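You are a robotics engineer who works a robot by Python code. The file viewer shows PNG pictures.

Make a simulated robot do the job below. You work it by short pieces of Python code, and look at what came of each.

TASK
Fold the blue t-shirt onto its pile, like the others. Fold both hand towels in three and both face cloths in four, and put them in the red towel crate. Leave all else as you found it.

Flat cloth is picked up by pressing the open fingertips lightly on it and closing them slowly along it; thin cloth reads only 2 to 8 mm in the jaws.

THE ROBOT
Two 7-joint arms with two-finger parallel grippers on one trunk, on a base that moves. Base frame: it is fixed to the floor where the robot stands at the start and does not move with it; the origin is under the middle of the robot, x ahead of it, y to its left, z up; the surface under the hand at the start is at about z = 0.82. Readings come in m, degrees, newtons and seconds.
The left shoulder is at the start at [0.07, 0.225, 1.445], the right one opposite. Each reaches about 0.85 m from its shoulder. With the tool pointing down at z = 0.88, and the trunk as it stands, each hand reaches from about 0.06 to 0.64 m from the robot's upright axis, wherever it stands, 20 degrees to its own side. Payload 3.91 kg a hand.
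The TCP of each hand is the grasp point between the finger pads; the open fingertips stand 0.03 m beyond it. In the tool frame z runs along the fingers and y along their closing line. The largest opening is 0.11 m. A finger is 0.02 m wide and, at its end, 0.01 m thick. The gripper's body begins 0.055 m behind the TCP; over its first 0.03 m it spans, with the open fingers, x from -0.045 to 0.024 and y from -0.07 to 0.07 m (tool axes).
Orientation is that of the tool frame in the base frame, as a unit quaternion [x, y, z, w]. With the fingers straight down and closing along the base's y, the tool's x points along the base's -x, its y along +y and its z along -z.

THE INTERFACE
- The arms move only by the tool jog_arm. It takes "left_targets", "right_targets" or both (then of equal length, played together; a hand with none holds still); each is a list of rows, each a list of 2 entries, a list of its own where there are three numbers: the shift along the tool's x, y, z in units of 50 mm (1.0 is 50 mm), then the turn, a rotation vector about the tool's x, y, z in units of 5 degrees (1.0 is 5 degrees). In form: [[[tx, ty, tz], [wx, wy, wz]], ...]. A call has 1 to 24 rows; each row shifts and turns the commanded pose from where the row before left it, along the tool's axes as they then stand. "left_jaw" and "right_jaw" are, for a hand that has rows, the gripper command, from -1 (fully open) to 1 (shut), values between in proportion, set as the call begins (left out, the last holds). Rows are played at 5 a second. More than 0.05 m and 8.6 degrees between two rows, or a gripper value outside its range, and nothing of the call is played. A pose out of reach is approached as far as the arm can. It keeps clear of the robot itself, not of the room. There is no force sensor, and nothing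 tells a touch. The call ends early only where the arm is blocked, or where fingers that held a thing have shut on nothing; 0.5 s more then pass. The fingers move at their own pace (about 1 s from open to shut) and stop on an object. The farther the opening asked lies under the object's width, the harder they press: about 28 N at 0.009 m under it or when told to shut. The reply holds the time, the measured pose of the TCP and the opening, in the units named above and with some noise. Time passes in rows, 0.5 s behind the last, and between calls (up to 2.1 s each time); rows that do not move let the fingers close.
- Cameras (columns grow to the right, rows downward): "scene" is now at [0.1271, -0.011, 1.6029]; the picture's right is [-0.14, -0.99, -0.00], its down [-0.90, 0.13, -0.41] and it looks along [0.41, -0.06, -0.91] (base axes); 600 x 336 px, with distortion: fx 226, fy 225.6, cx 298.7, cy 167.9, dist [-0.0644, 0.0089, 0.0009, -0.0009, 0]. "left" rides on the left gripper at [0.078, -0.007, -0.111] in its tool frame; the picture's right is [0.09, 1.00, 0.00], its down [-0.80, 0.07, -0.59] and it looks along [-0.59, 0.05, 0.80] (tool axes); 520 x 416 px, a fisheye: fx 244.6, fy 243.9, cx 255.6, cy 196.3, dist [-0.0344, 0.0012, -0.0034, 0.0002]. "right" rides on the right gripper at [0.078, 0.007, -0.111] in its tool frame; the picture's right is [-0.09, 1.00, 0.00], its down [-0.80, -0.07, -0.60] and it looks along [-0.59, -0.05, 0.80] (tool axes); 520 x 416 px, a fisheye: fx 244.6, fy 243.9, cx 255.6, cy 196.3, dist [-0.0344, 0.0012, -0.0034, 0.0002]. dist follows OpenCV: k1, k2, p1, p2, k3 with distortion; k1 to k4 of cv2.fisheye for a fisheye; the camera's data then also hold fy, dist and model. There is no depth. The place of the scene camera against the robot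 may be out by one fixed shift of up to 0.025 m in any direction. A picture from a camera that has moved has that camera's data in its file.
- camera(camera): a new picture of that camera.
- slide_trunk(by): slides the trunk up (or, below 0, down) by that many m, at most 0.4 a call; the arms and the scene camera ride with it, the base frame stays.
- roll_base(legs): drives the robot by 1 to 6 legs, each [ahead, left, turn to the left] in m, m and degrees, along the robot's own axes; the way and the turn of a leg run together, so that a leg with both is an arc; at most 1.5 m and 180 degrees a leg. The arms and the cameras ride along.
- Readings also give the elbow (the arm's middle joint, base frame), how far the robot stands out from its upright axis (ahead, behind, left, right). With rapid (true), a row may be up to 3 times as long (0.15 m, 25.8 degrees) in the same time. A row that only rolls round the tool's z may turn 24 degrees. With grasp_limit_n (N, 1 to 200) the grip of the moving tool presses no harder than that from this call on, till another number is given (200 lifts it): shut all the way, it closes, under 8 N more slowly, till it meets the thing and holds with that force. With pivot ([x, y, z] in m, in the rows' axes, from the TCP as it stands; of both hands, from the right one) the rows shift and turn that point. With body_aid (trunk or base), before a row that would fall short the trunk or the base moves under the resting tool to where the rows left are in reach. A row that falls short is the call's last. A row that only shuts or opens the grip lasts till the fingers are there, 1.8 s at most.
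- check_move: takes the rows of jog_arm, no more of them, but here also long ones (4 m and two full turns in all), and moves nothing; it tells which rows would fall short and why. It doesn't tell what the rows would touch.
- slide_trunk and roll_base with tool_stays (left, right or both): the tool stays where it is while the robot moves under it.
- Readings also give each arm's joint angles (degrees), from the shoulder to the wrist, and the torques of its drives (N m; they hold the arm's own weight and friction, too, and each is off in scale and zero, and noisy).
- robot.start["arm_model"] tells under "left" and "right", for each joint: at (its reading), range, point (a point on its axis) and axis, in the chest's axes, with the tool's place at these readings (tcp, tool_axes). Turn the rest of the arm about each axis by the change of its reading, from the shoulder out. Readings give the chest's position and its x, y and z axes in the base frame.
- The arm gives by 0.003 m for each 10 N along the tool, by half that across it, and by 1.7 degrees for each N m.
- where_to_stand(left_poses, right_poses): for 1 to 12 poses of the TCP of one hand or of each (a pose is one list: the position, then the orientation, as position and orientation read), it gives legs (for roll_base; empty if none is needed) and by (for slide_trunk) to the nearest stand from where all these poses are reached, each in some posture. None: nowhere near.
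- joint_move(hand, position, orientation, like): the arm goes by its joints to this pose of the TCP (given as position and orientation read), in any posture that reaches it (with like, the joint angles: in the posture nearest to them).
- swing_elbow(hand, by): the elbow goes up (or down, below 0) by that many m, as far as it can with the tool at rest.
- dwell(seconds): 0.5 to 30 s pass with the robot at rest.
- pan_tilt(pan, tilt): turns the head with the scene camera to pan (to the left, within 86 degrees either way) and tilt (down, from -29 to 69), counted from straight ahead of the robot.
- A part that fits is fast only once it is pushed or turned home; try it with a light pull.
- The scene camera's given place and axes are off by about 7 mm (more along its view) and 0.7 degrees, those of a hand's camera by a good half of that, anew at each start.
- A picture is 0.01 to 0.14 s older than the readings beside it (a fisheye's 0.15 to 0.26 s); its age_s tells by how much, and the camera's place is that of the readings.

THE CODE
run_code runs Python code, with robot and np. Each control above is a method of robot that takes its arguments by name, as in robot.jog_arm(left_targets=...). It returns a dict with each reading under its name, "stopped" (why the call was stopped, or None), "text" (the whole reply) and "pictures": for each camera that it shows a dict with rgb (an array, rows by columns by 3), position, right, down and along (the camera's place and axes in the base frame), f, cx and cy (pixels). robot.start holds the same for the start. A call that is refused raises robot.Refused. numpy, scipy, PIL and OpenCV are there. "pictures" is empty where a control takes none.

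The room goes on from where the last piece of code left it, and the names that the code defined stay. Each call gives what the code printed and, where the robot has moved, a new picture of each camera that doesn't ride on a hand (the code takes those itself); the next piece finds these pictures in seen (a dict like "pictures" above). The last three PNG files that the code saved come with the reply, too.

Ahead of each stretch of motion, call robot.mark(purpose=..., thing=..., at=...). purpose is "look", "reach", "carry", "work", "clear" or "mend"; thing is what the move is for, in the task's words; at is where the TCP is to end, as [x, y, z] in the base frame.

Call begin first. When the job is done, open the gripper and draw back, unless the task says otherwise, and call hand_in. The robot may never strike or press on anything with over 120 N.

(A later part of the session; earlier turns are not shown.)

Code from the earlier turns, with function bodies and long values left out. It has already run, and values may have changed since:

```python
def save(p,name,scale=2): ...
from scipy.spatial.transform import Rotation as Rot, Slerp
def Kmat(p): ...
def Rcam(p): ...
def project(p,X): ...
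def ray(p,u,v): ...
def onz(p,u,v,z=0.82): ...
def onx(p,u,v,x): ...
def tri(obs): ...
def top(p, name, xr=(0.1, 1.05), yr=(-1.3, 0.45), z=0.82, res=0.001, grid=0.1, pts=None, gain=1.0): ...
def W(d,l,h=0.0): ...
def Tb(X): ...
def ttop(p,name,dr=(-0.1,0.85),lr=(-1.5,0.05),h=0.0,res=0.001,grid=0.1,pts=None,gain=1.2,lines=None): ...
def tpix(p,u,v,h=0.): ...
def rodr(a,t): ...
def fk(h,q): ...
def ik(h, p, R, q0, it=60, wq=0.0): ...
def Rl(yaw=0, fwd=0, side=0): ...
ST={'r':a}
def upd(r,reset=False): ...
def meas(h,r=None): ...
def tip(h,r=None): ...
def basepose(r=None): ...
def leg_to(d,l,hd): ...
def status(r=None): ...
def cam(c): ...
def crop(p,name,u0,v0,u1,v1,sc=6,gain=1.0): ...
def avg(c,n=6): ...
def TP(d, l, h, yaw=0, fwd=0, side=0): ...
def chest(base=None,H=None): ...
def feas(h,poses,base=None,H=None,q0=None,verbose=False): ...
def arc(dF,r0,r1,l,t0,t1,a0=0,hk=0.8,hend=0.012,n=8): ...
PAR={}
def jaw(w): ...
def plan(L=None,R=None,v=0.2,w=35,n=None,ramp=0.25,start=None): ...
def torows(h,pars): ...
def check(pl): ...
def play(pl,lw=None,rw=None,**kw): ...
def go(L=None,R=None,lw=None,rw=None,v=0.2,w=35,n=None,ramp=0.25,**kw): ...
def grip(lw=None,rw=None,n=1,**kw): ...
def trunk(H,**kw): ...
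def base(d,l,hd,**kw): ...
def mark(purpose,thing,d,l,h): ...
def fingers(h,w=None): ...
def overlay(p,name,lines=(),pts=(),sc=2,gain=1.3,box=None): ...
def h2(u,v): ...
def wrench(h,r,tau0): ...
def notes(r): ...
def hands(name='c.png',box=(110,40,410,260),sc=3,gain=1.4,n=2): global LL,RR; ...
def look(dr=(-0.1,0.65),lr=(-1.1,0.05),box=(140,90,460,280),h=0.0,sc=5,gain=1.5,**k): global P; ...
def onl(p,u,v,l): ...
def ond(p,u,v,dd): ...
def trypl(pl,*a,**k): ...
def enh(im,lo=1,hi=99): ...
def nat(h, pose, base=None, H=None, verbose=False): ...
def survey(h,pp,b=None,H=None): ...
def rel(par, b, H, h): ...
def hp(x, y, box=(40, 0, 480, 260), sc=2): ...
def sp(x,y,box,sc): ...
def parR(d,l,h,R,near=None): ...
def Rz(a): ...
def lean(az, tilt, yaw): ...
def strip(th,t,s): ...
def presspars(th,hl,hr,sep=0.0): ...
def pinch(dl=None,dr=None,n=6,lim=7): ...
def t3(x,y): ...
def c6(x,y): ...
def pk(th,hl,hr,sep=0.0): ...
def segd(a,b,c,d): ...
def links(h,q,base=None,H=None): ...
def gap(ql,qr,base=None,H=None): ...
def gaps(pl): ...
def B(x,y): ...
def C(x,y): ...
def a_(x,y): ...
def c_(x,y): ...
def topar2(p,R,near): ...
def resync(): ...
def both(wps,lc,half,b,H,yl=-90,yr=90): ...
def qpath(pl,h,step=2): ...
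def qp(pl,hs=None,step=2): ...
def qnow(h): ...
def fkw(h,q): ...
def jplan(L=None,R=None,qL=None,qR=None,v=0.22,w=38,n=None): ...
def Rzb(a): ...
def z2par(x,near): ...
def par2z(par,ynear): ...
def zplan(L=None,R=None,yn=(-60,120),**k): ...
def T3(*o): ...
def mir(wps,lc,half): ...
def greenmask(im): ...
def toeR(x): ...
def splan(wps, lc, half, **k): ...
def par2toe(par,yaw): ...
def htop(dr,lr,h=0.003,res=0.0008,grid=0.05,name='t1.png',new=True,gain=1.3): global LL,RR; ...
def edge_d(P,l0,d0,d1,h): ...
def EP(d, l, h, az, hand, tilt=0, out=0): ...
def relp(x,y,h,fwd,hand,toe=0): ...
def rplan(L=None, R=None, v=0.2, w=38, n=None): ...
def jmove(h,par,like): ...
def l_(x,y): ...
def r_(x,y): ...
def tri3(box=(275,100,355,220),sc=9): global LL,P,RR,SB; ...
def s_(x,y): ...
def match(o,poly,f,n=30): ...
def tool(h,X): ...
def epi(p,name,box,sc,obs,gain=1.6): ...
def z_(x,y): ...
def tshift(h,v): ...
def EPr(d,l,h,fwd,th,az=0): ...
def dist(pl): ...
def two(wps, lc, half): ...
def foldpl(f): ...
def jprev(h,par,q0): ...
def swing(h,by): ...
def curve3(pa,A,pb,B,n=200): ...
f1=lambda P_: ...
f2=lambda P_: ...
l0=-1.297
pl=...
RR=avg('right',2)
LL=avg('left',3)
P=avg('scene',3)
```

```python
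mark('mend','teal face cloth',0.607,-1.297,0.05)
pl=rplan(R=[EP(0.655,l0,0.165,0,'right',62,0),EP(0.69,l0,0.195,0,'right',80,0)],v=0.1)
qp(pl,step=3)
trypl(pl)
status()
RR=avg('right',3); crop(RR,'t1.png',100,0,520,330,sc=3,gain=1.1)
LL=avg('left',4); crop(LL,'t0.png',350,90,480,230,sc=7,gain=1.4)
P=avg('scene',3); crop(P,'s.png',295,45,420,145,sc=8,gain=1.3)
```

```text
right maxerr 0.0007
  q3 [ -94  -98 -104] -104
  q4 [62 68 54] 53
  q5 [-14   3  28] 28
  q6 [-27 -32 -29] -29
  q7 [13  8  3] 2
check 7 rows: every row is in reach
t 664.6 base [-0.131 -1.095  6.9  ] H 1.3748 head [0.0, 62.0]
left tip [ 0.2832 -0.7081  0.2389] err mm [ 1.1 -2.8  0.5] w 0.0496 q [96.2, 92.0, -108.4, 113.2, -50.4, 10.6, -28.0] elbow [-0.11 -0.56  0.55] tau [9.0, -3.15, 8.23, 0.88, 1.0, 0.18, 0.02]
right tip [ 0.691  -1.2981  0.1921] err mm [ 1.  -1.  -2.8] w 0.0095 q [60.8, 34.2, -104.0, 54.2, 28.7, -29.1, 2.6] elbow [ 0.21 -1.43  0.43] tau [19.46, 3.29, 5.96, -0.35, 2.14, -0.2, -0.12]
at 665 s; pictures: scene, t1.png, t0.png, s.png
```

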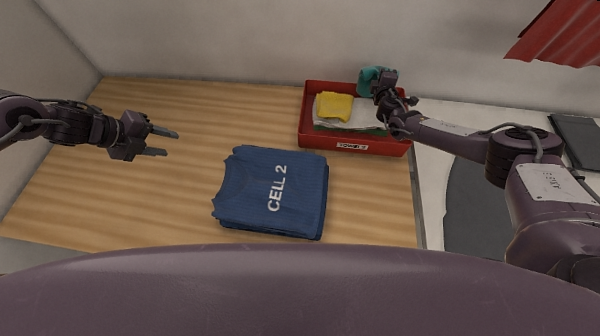

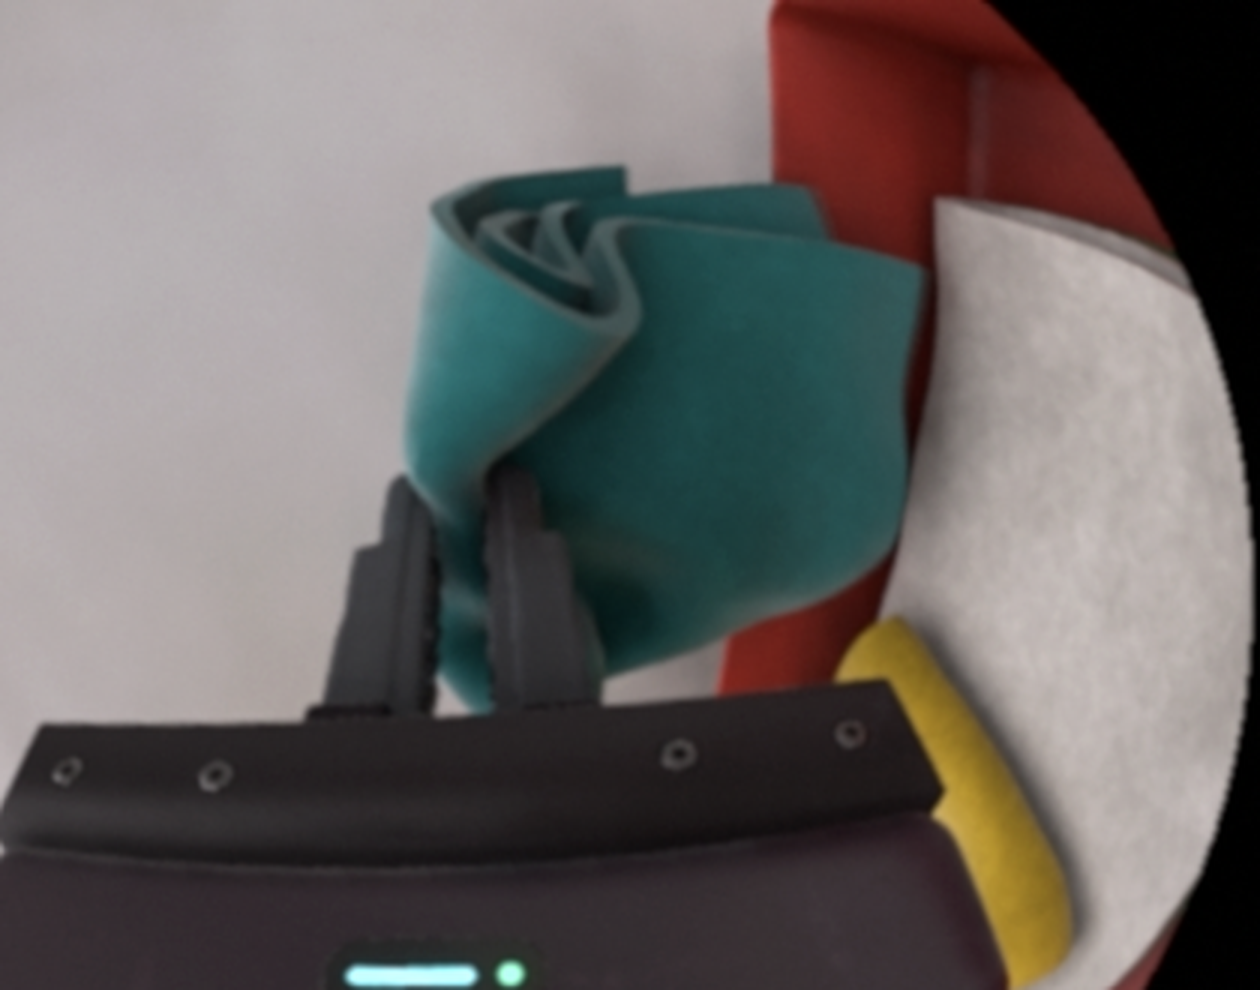

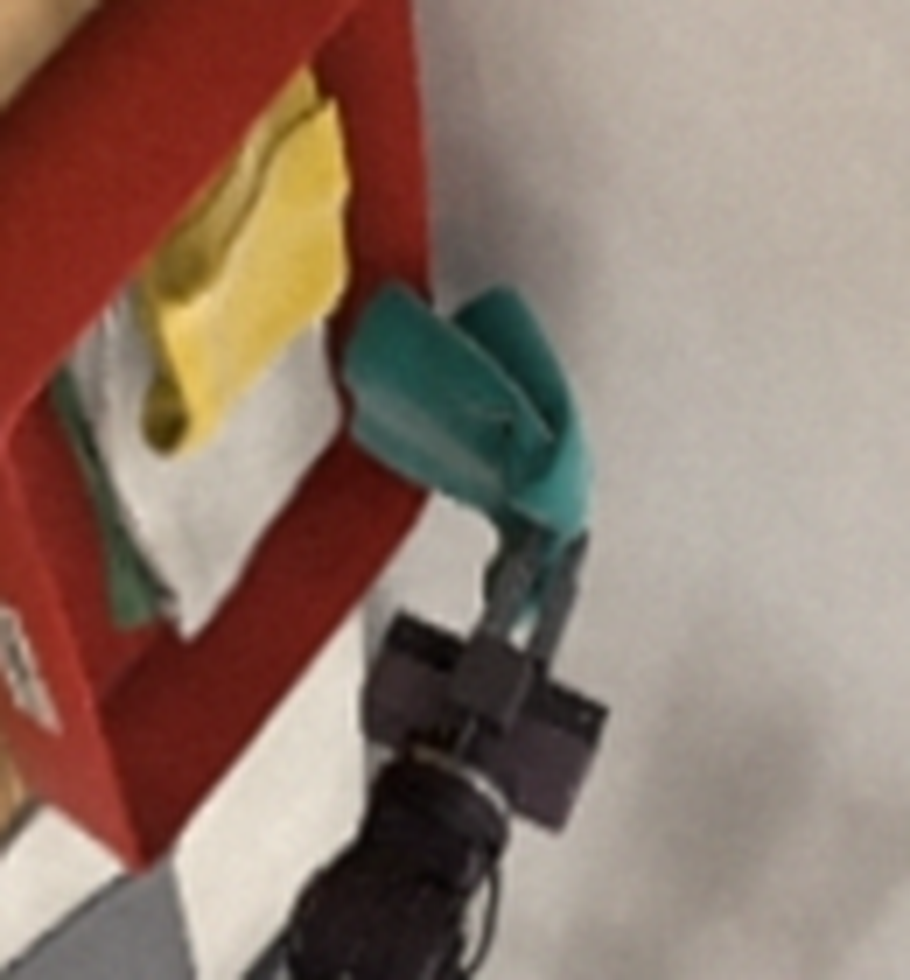

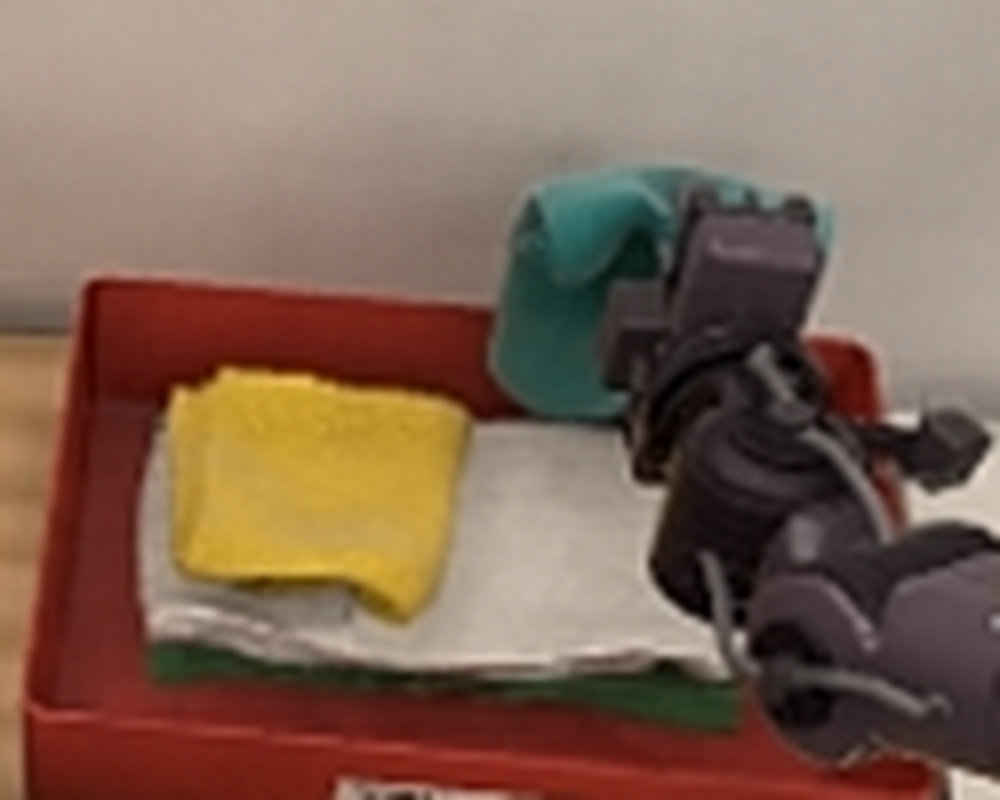

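```python
r3=lambda x,y:(RR,100+x/3-.33,y/3-.33); l7=lambda x,y:(LL,350+x/7-.43,90+y/7-.43); s8=lambda x,y:(P,295+x/8-.44,45+y/8-.44)
print('L1 corner',T3(r3(924,270),l7(353,437)))
print('L1 mid',T3(r3(897,540),l7(345,365),s8(545,415)))
print('L1 left',T3(r3(800,610),l7(390,285),s8(495,370)))
print('side edge'); curve3(RR,[r3(*p)[1:] for p in [(630,220),(720,226),(820,238),(880,255)]],LL,[l7(*p)[1:] for p in [(353,437),(400,475),(450,497),(490,515),(500,550)]],60)
print('wall', [tpix(P,*s8(20,330)[1:],0).round(3)])
```

```text
L1 corner (array([ 0.6922, -1.346 ,  0.0629]), [[5.5, 0.8], [1.2, -0.2]])
L1 mid (array([ 0.6842, -1.259 ,  0.0682]), [[-0.7, 8.1], [1.4, -2.5], [2.7, 1.6]])
L1 left (array([ 0.7069, -1.2244,  0.08  ]), [[2.5, 2.3], [0.8, -0.7], [0.7, 0.0]])
side edge
[ 0.6845 -1.3575  0.1566] 0.6 59
[ 0.6949 -1.3545  0.1316] 0.5 42
[ 0.6902 -1.3531  0.1073] 0.6 28
[ 0.6865 -1.3505  0.0909] 0.2 18
wall [array([ 0.792, -0.974,  0.   ])]
at 665 s; pictures: none, as the robot has not moved
```

```python
pl=rplan(R=[EP(0.722,l0,0.189,0,'right',78,0),EP(0.722,l0,0.169,0,'right',76,0),EP(0.700,l0,0.163,0,'right',73,0)],v=0.05)
trypl(pl)
status()
RR=avg('right',3); crop(RR,'t1.png',100,0,520,330,sc=3,gain=1.1)
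LL=avg('left',4); crop(LL,'t0.png',350,90,480,230,sc=7,gain=1.4)
```

```text
check 9 rows: every row is in reach
t 668.0 base [-0.131 -1.095  6.9  ] H 1.3748 head [0.0, 62.0]
left tip [ 0.283 -0.708  0.239] err mm [ 0.9 -2.8  0.6] w 0.0496 q [96.2, 92.0, -108.4, 113.2, -50.4, 10.6, -28.0] elbow [-0.11 -0.56  0.55] tau [9.39, -1.98, 7.83, 1.35, 0.96, 0.26, 0.06]
right tip [ 0.7001 -1.2996  0.1617] err mm [ 0.  -2.6 -1.4] w 0.0095 q [60.0, 31.6, -100.3, 48.8, 19.1, -25.1, 5.2] elbow [ 0.21 -1.42  0.42] tau [19.68, 2.54, 5.61, -0.56, 1.87, -0.05, -0.01]
at 668 s; pictures: scene, t1.png, t0.png
```

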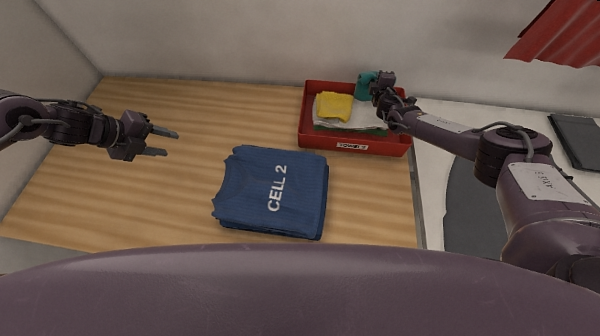

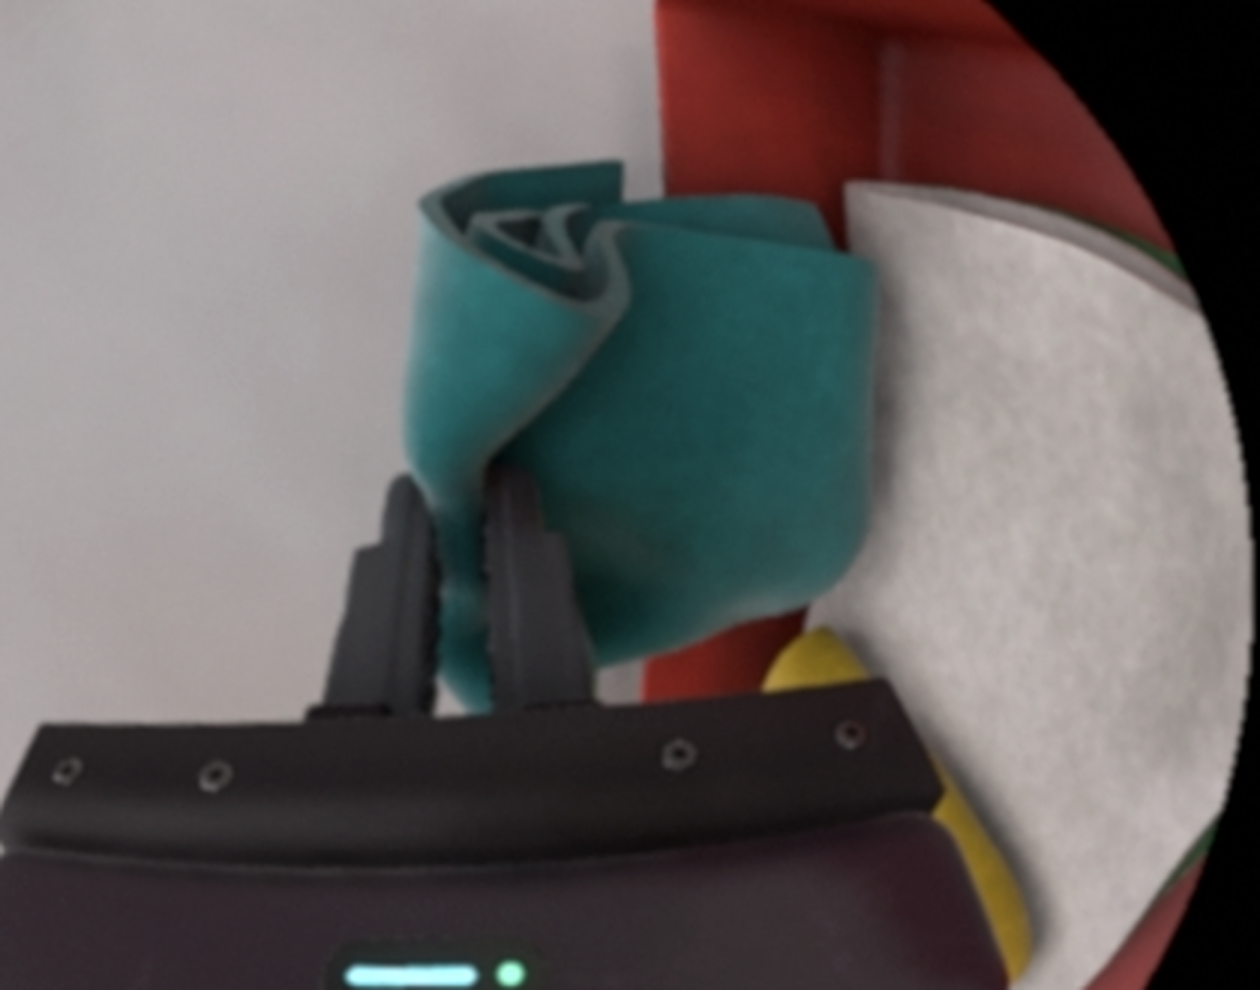

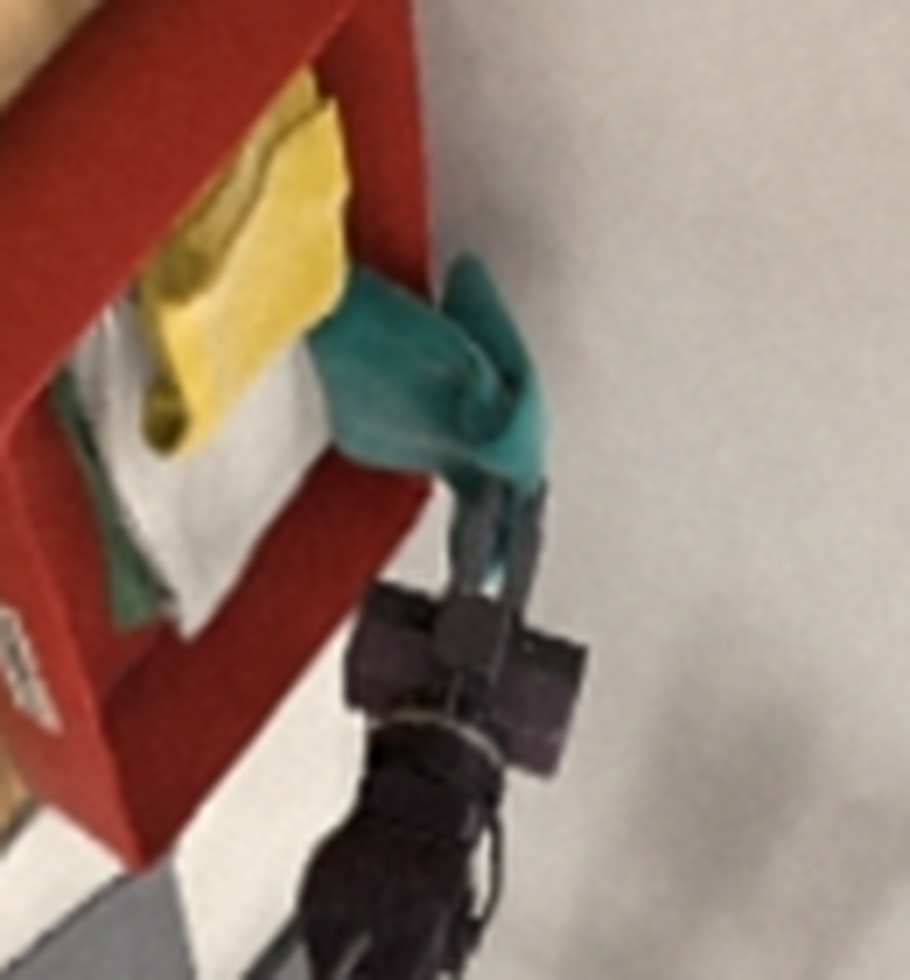

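```python
tip=np.array([0.7001,-1.2996,0.1617])
for h in (0.025,0.03,0.035,0.04,0.045,0.05):
    X=tpix(RR,*r3(877,262)[1:],h); Y=tpix(RR,*r3(868,540)[1:],h); print(h,X.round(4),round(np.linalg.norm(X-tip),4),Y.round(4),tpix(RR,*r3(846,183)[1:],h).round(4))
print('free hang length',np.linalg.norm(np.array([0.6922,-1.346,0.0629])-[0.691,-1.2981,0.1921]))
```

```text
0.025 [ 0.7181 -1.3419  0.025 ] 0.1442 [ 0.704  -1.2505  0.025 ] [ 0.7332 -1.3646  0.025 ]
0.03 [ 0.7135 -1.343   0.03  ] 0.1393 [ 0.6999 -1.2542  0.03  ] [ 0.7282 -1.365   0.03  ]
0.035 [ 0.709 -1.344  0.035] 0.1346 [ 0.6958 -1.258   0.035 ] [ 0.7232 -1.3654  0.035 ]
0.04 [ 0.7045 -1.3451  0.04  ] 0.13 [ 0.6916 -1.2617  0.04  ] [ 0.7182 -1.3658  0.04  ]
0.045 [ 0.6999 -1.3462  0.045 ] 0.1256 [ 0.6875 -1.2655  0.045 ] [ 0.7132 -1.3662  0.045 ]
0.05 [ 0.6954 -1.3472  0.05  ] 0.1215 [ 0.6834 -1.2692  0.05  ] [ 0.7083 -1.3666  0.05  ]
free hang length 0.1377987300376894
at 668 s; pictures: none, as the robot has not moved
```

```python
pl=rplan(R=[EP(0.676,l0,0.154,0,'right',68,0),EP(0.651,l0,0.139,0,'right',61,0),EP(0.631,l0,0.119,0,'right',53,0)],v=0.06)
trypl(pl)
status()
RR=avg('right',3); crop(RR,'t1.png',100,0,520,330,sc=3,gain=1.1)
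LL=avg('left',4); crop(LL,'t0.png',350,90,480,230,sc=7,gain=1.4)
```

```text
check 9 rows: every row is in reach
t 671.2 base [-0.131 -1.095  6.9  ] H 1.3737 head [0.0, 62.0]
Traceback (most recent call last):
  File "code252", line 3, in <module>
    status()
    ~~~~~~^^
  File "code6", line 25, in status
    print(h,'tip',tip(h,r).round(4),'err mm',(e@RT).round(1),'w',r[h+'_grip_width'],'q',r[h+'_joint angles'],'elbow',Tb(r[h+'_elbow']).round(2),'tau',r[h+'_joint torques'])
                  ~~~^^^^^
TypeError: 'numpy.ndarray' object is not callable
at 671 s; pictures: scene
```

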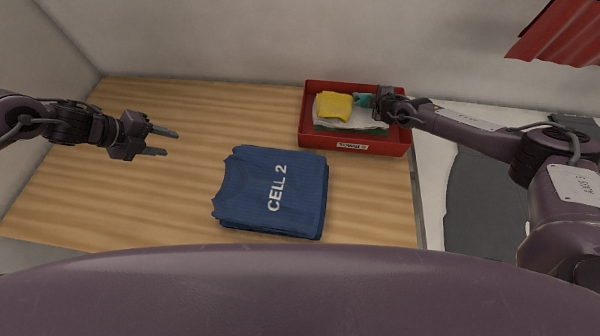

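```python
def tip(h,r=None):
    r=r or ST['r']
    return Tb(np.array(r[h+'_position'])+0.03*Rot.from_quat(r[h+'_orientation']).as_matrix()[:,2])
status()
RR=avg('right',3); crop(RR,'t1.png',100,0,520,330,sc=3,gain=1.1)
LL=avg('left',4); crop(LL,'t0.png',350,90,480,230,sc=7,gain=1.4)
```

```text
t 671.2 base [-0.131 -1.095  6.9  ] H 1.3737 head [0.0, 62.0]
left tip [ 0.2831 -0.7081  0.239 ] err mm [ 0.9 -2.9  0.6] w 0.0496 q [96.3, 92.0, -108.3, 113.2, -50.6, 10.7, -27.9] elbow [-0.12 -0.56  0.55] tau [9.03, -2.28, 7.89, 1.31, 0.97, 0.22, 0.05]
right tip [ 0.6315 -1.2988  0.1173] err mm [ 0.5 -1.8 -1.8] w 0.0087 q [62.3, 41.6, -95.6, 67.1, -6.8, -30.2, 11.3] elbow [ 0.2  -1.47  0.44] tau [17.39, 2.64, 7.03, 0.33, 1.44, -0.3, -0.09]
at 671 s; pictures: t1.png, t0.png
```

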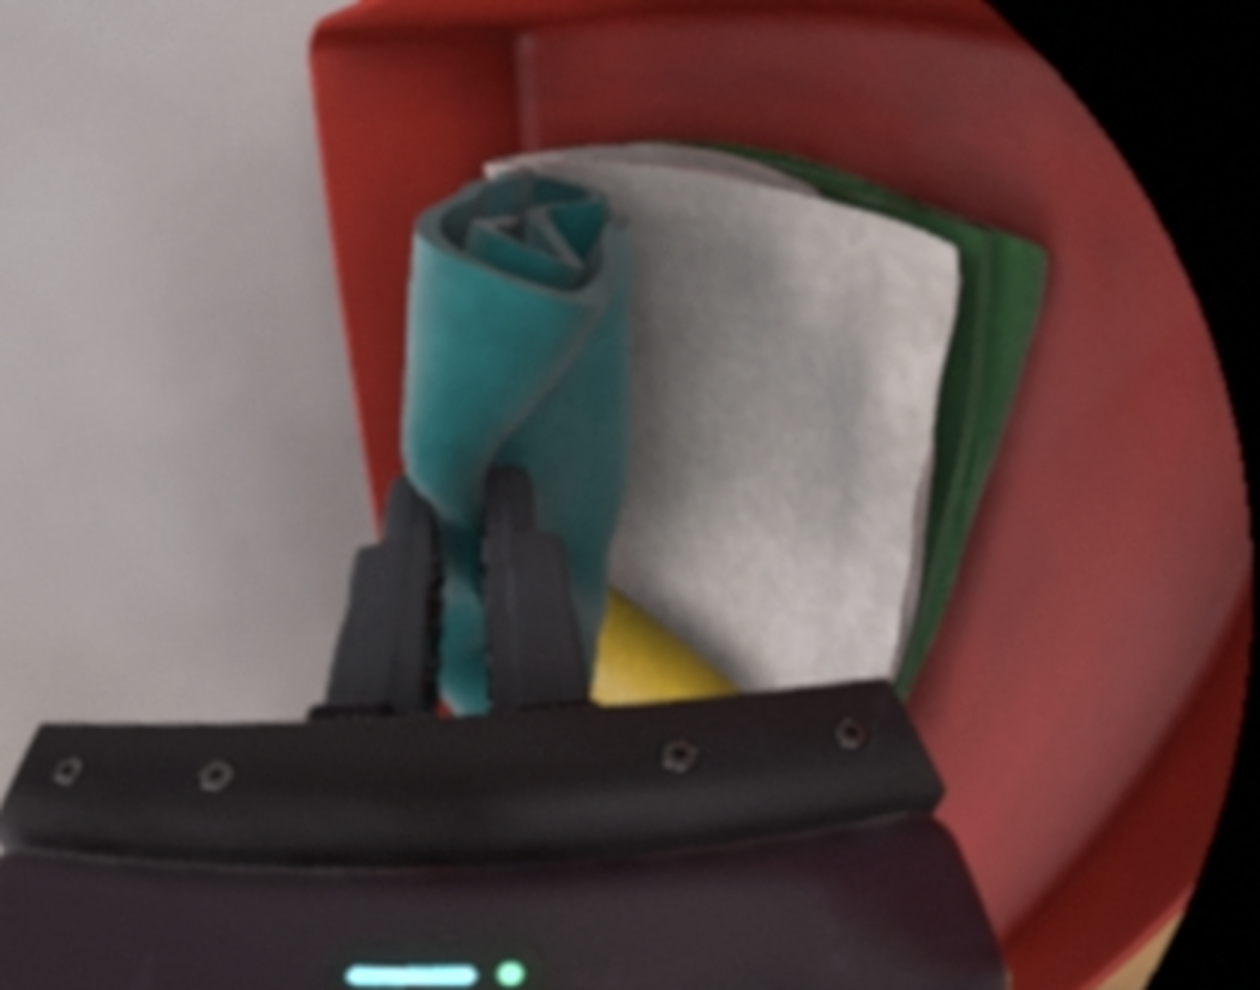

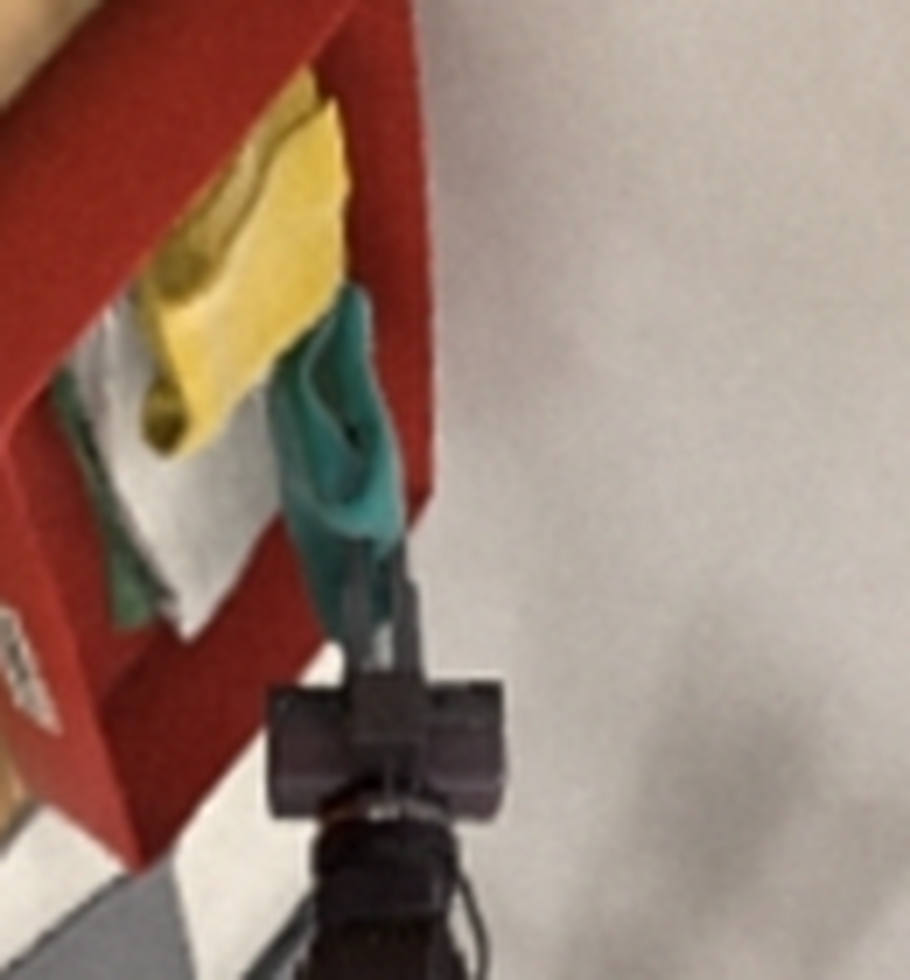

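```python
mark('carry','teal face cloth',0.598,-1.297,0.052)
pl=rplan(R=[EP(0.610,l0,0.092,0,'right',41,0),EP(0.598,l0,0.056,0,'right',22,0)],v=0.06,w=25)
qp(pl,step=3)
trypl(pl)
status()
RR=avg('right',3); crop(RR,'t1.png',40,0,480,330,sc=3,gain=1.2)
LL=avg('left',4); crop(LL,'t0.png',330,90,460,230,sc=7,gain=1.4)
P=avg('scene',3); crop(P,'s.png',295,65,420,165,sc=8,gain=1.3)
```

```text
right maxerr 0.0013
  q3 [-94 -91 -89] -88
  q4 [66 61 43] 34
  q5 [-11 -27 -43] -45
  q6 [-29 -25 -15] -10
  q7 [13 16 16] 13
check 8 rows: every row is in reach
t 674.1 base [-0.131 -1.095  6.9  ] H 1.3737 head [0.0, 62.0]
left tip [ 0.2828 -0.708   0.239 ] err mm [ 0.6 -2.7  0.6] w 0.0496 q [96.3, 92.0, -108.3, 113.3, -50.6, 10.7, -27.9] elbow [-0.12 -0.56  0.55] tau [9.33, -2.15, 7.91, 1.41, 0.98, 0.25, 0.05]
right tip [ 0.5981 -1.2978  0.0544] err mm [ 0.1 -0.9 -1.6] w 0.0085 q [65.8, 24.8, -87.5, 36.6, -45.7, -12.3, 13.2] elbow [ 0.23 -1.39  0.44] tau [19.73, 1.45, 4.21, -0.02, 0.48, -0.02, -0.08]
at 674 s; pictures: scene, t1.png, t0.png, s.png
```

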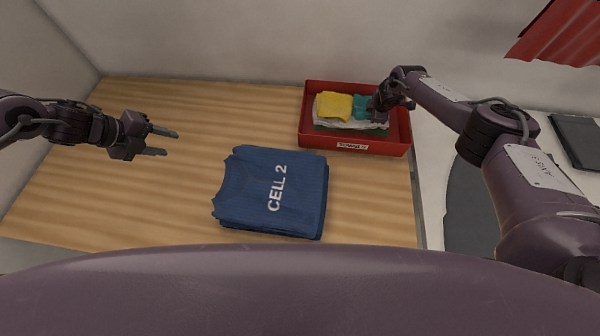

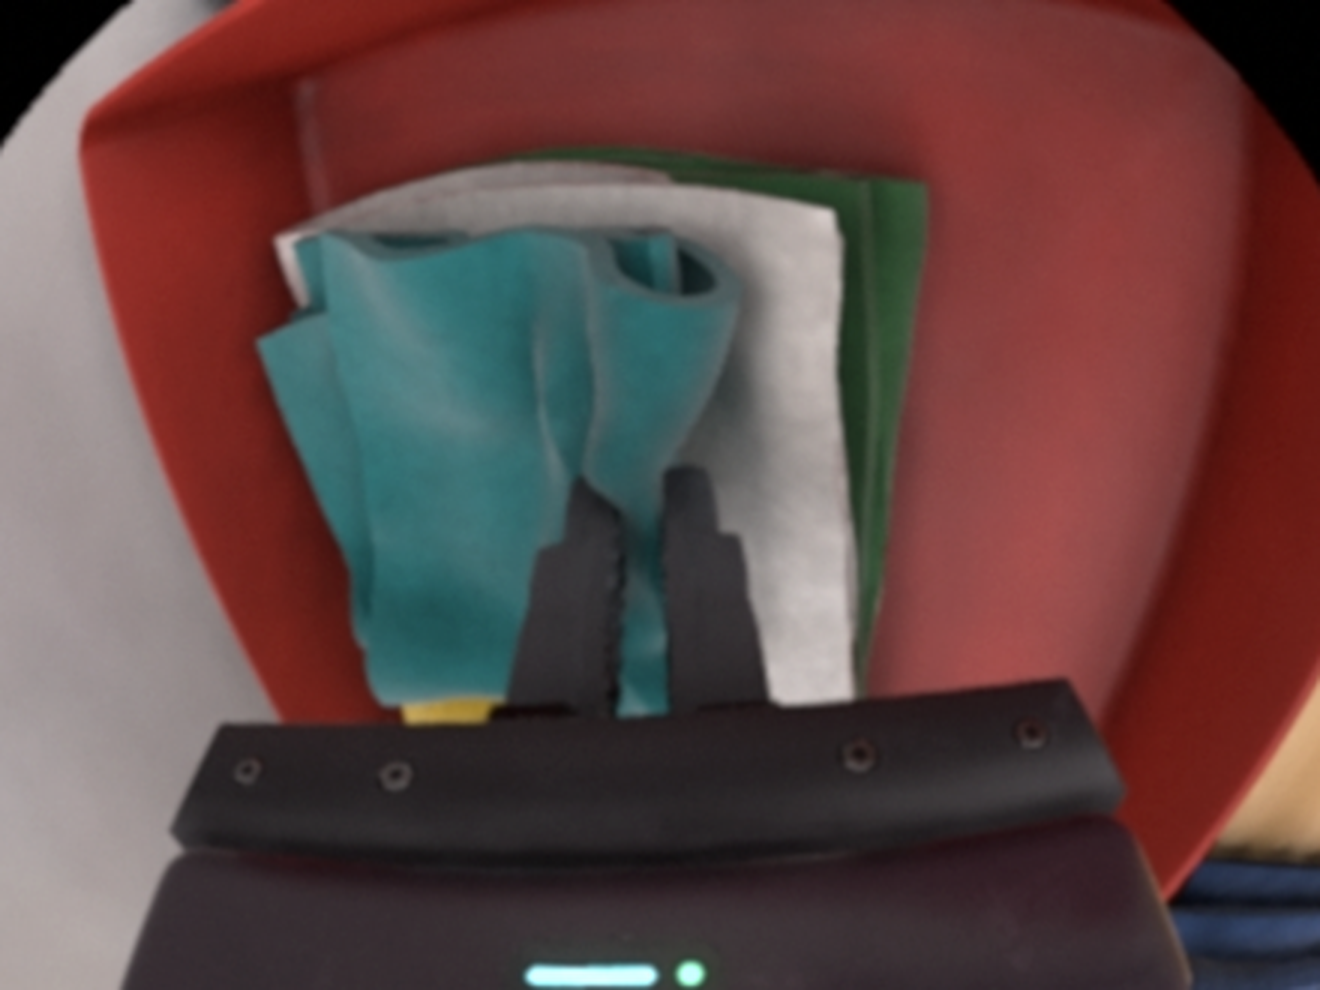

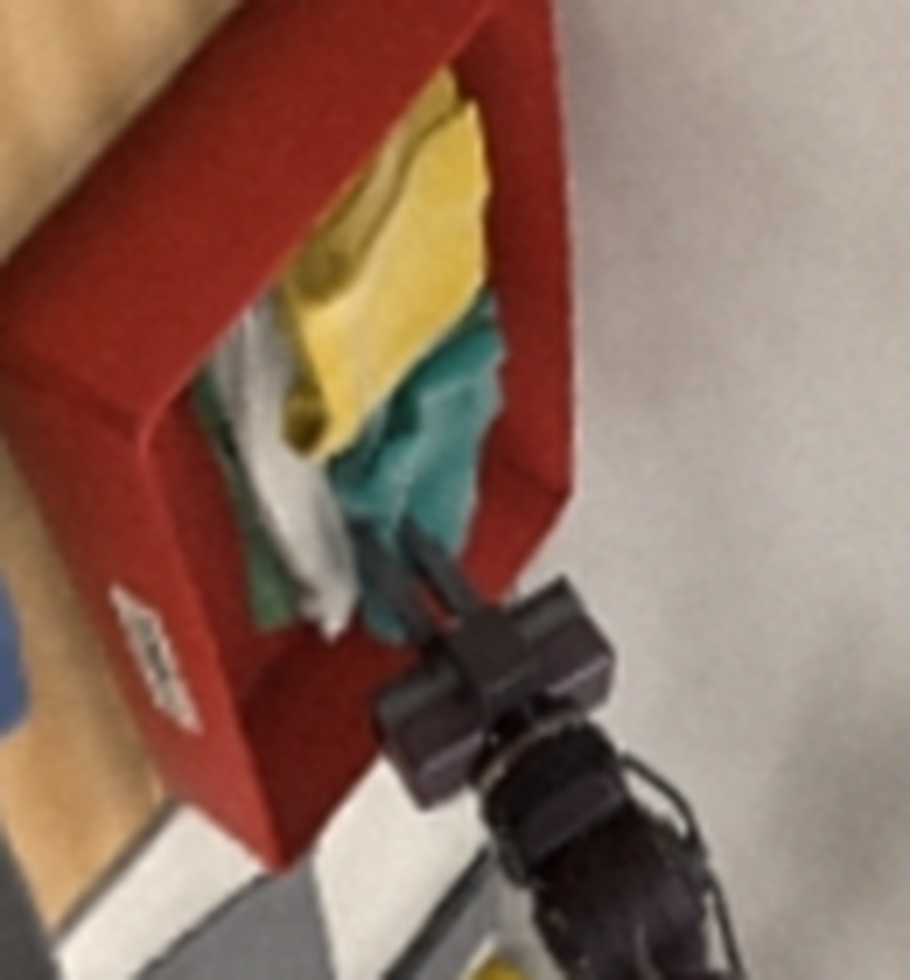

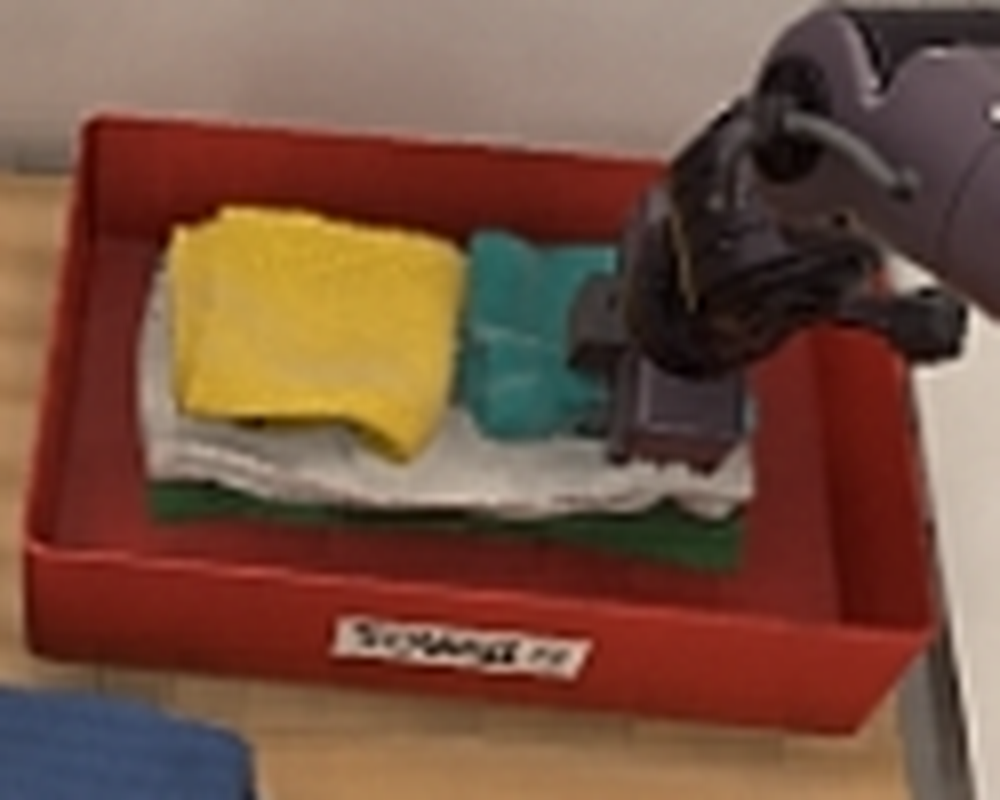

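```python
pl=rplan(R=[EP(0.588,l0,0.056,0,'right',20,0)],v=0.03)
play(pl)
mark('clear','teal face cloth',0.57,-1.30,0.16)
a=EP(0.571,l0,0.063,0,'right',19,0)
pl={'right':np.array([PAR['right']+(a-PAR['right'])*u for u in (0.0,0.25,0.6,1,1)])}
play(pl,None,0.05)
pl=rplan(R=[EP(0.567,l0,0.10,0,'right',20,0),EP(0.57,l0-0.005,0.16,0,'right',25,0)],v=0.09)
trypl(pl)
status()
RR=avg('right',3); crop(RR,'t1.png',40,0,480,330,sc=3,gain=1.2)
LL=avg('left',4); crop(LL,'t0.png',330,90,460,230,sc=7,gain=1.4)
P=avg('scene',5); crop(P,'s.png',295,65,420,165,sc=8,gain=1.3)
```

```text
check 7 rows: every row is in reach
t 679.9 base [-0.131 -1.095  6.9  ] H 1.3738 head [0.0, 62.0]
left tip [ 0.283 -0.708  0.239] err mm [ 0.9 -2.8  0.6] w 0.0496 q [96.3, 92.0, -108.3, 113.2, -50.6, 10.7, -27.9] elbow [-0.11 -0.56  0.55] tau [8.96, -2.2, 7.94, 1.13, 0.94, 0.17, 0.07]
right tip [ 0.5703 -1.3038  0.1591] err mm [ 0.3 -1.7 -0.9] w 0.0498 q [72.4, 42.4, -84.5, 68.8, -56.2, -21.9, 25.3] elbow [ 0.21 -1.47  0.48] tau [18.66, 1.69, 7.42, 0.7, 0.68, -0.14, -0.08]
at 680 s; pictures: scene, t1.png, t0.png, s.png
```

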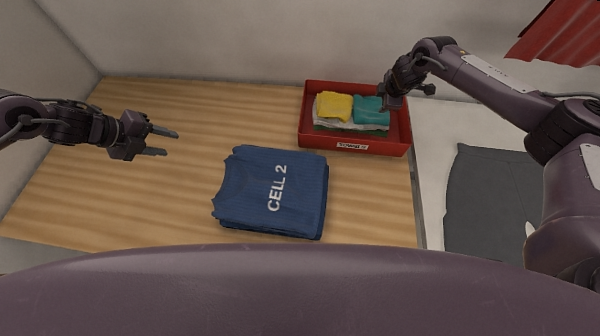

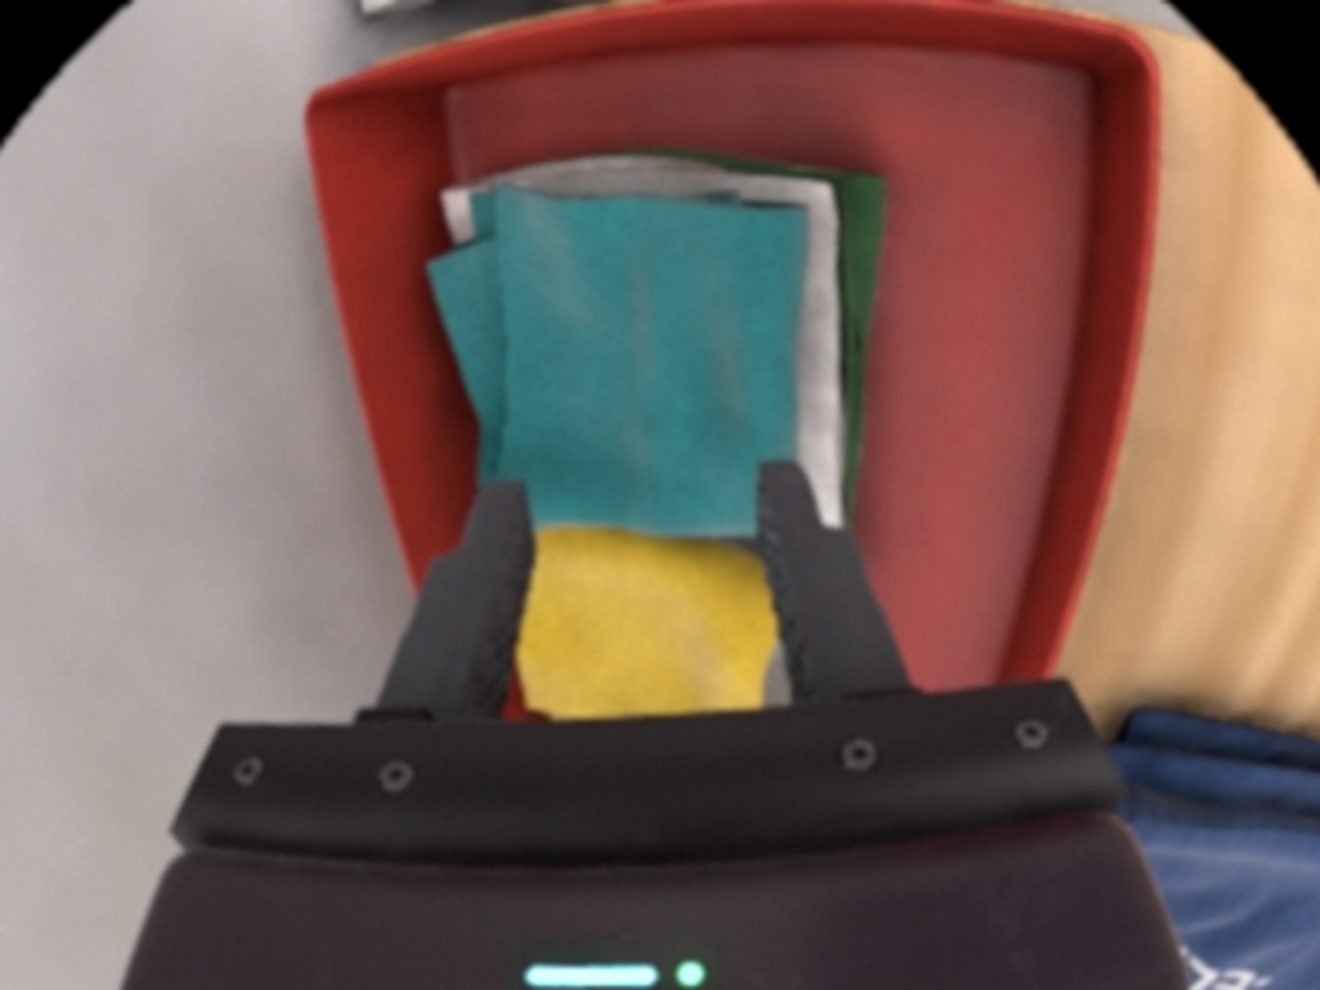

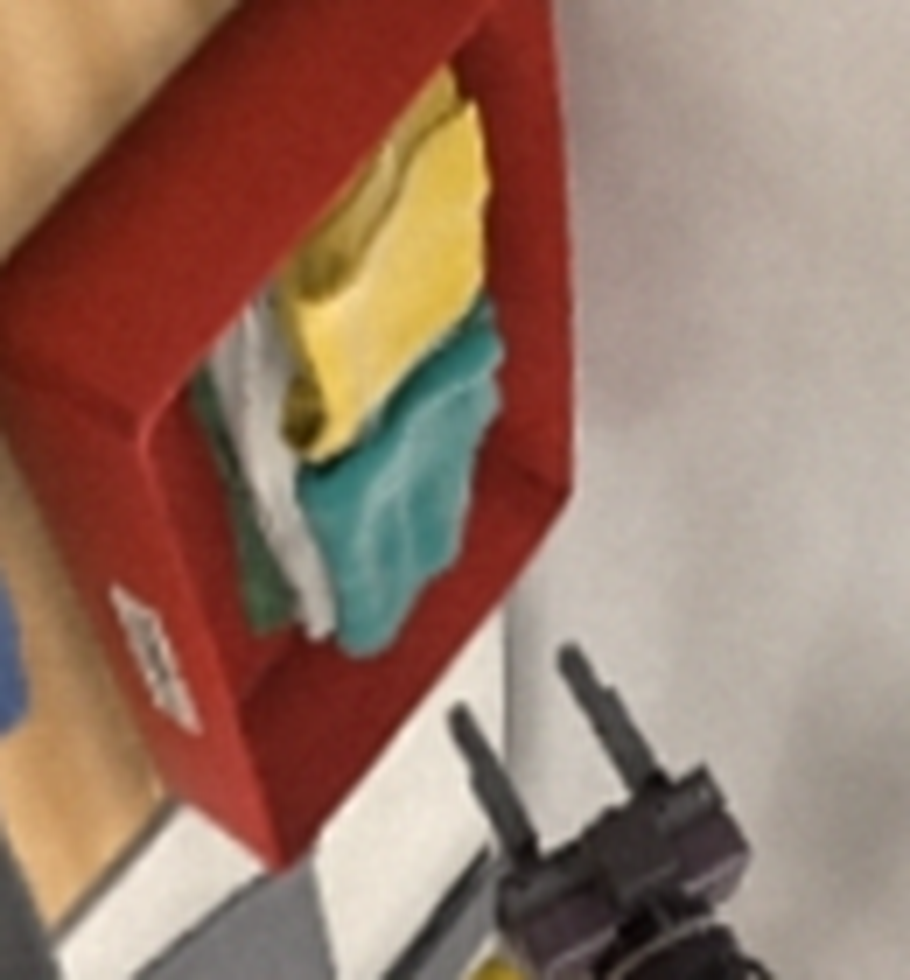

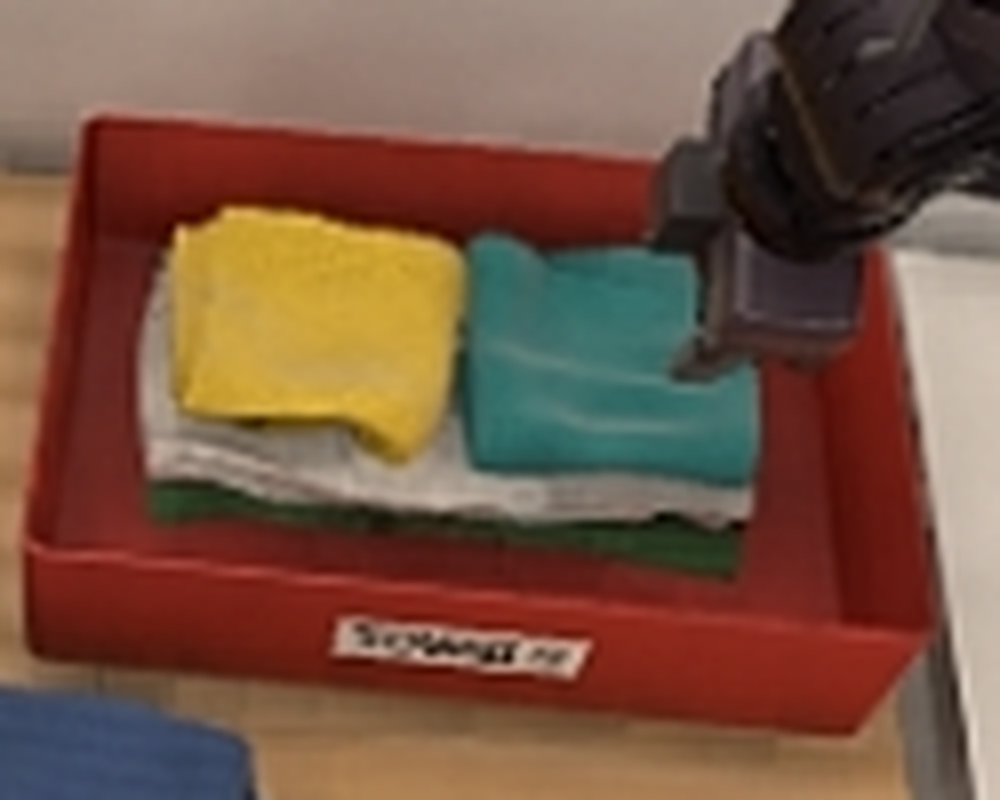

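```python
R1=RR
ttop(R1,'t0.png',(0.52,0.78),(-1.42,-1.08),0.05,0.0004,0.05,gain=1.25)
pl=rplan(R=[EP(0.49,-1.275,0.15,12,'right',55,0)],v=0.12)
trypl(pl,None,0.09)
status()
RR=avg('right',6); R2=RR; crop(RR,'t1.png',120,40,400,290,sc=5,gain=1.25)
P=avg('scene',6); crop(P,'s.png',300,75,400,150,sc=11,gain=1.3)
```

```text
check 5 rows: every row is in reach
t 681.4 base [-0.131 -1.095  6.9  ] H 1.3754 head [0.0, 62.0]
left tip [ 0.283  -0.7084  0.2389] err mm [ 0.8 -3.2  0.5] w 0.0496 q [96.1, 91.7, -108.5, 112.9, -50.3, 10.7, -28.0] elbow [-0.11 -0.56  0.55] tau [8.74, -2.84, 7.9, 0.91, 0.95, 0.16, 0.08]
right tip [ 0.4899 -1.2768  0.1489] err mm [-0.1 -1.8 -1. ] w 0.0898 q [58.1, 63.5, -100.0, 103.1, 7.3, -35.2, -3.1] elbow [ 0.12 -1.55  0.47] tau [11.8, 3.91, 7.37, 2.22, 1.58, 0.07, -0.02]
at 681 s; pictures: scene, t0.png, t1.png, s.png
```

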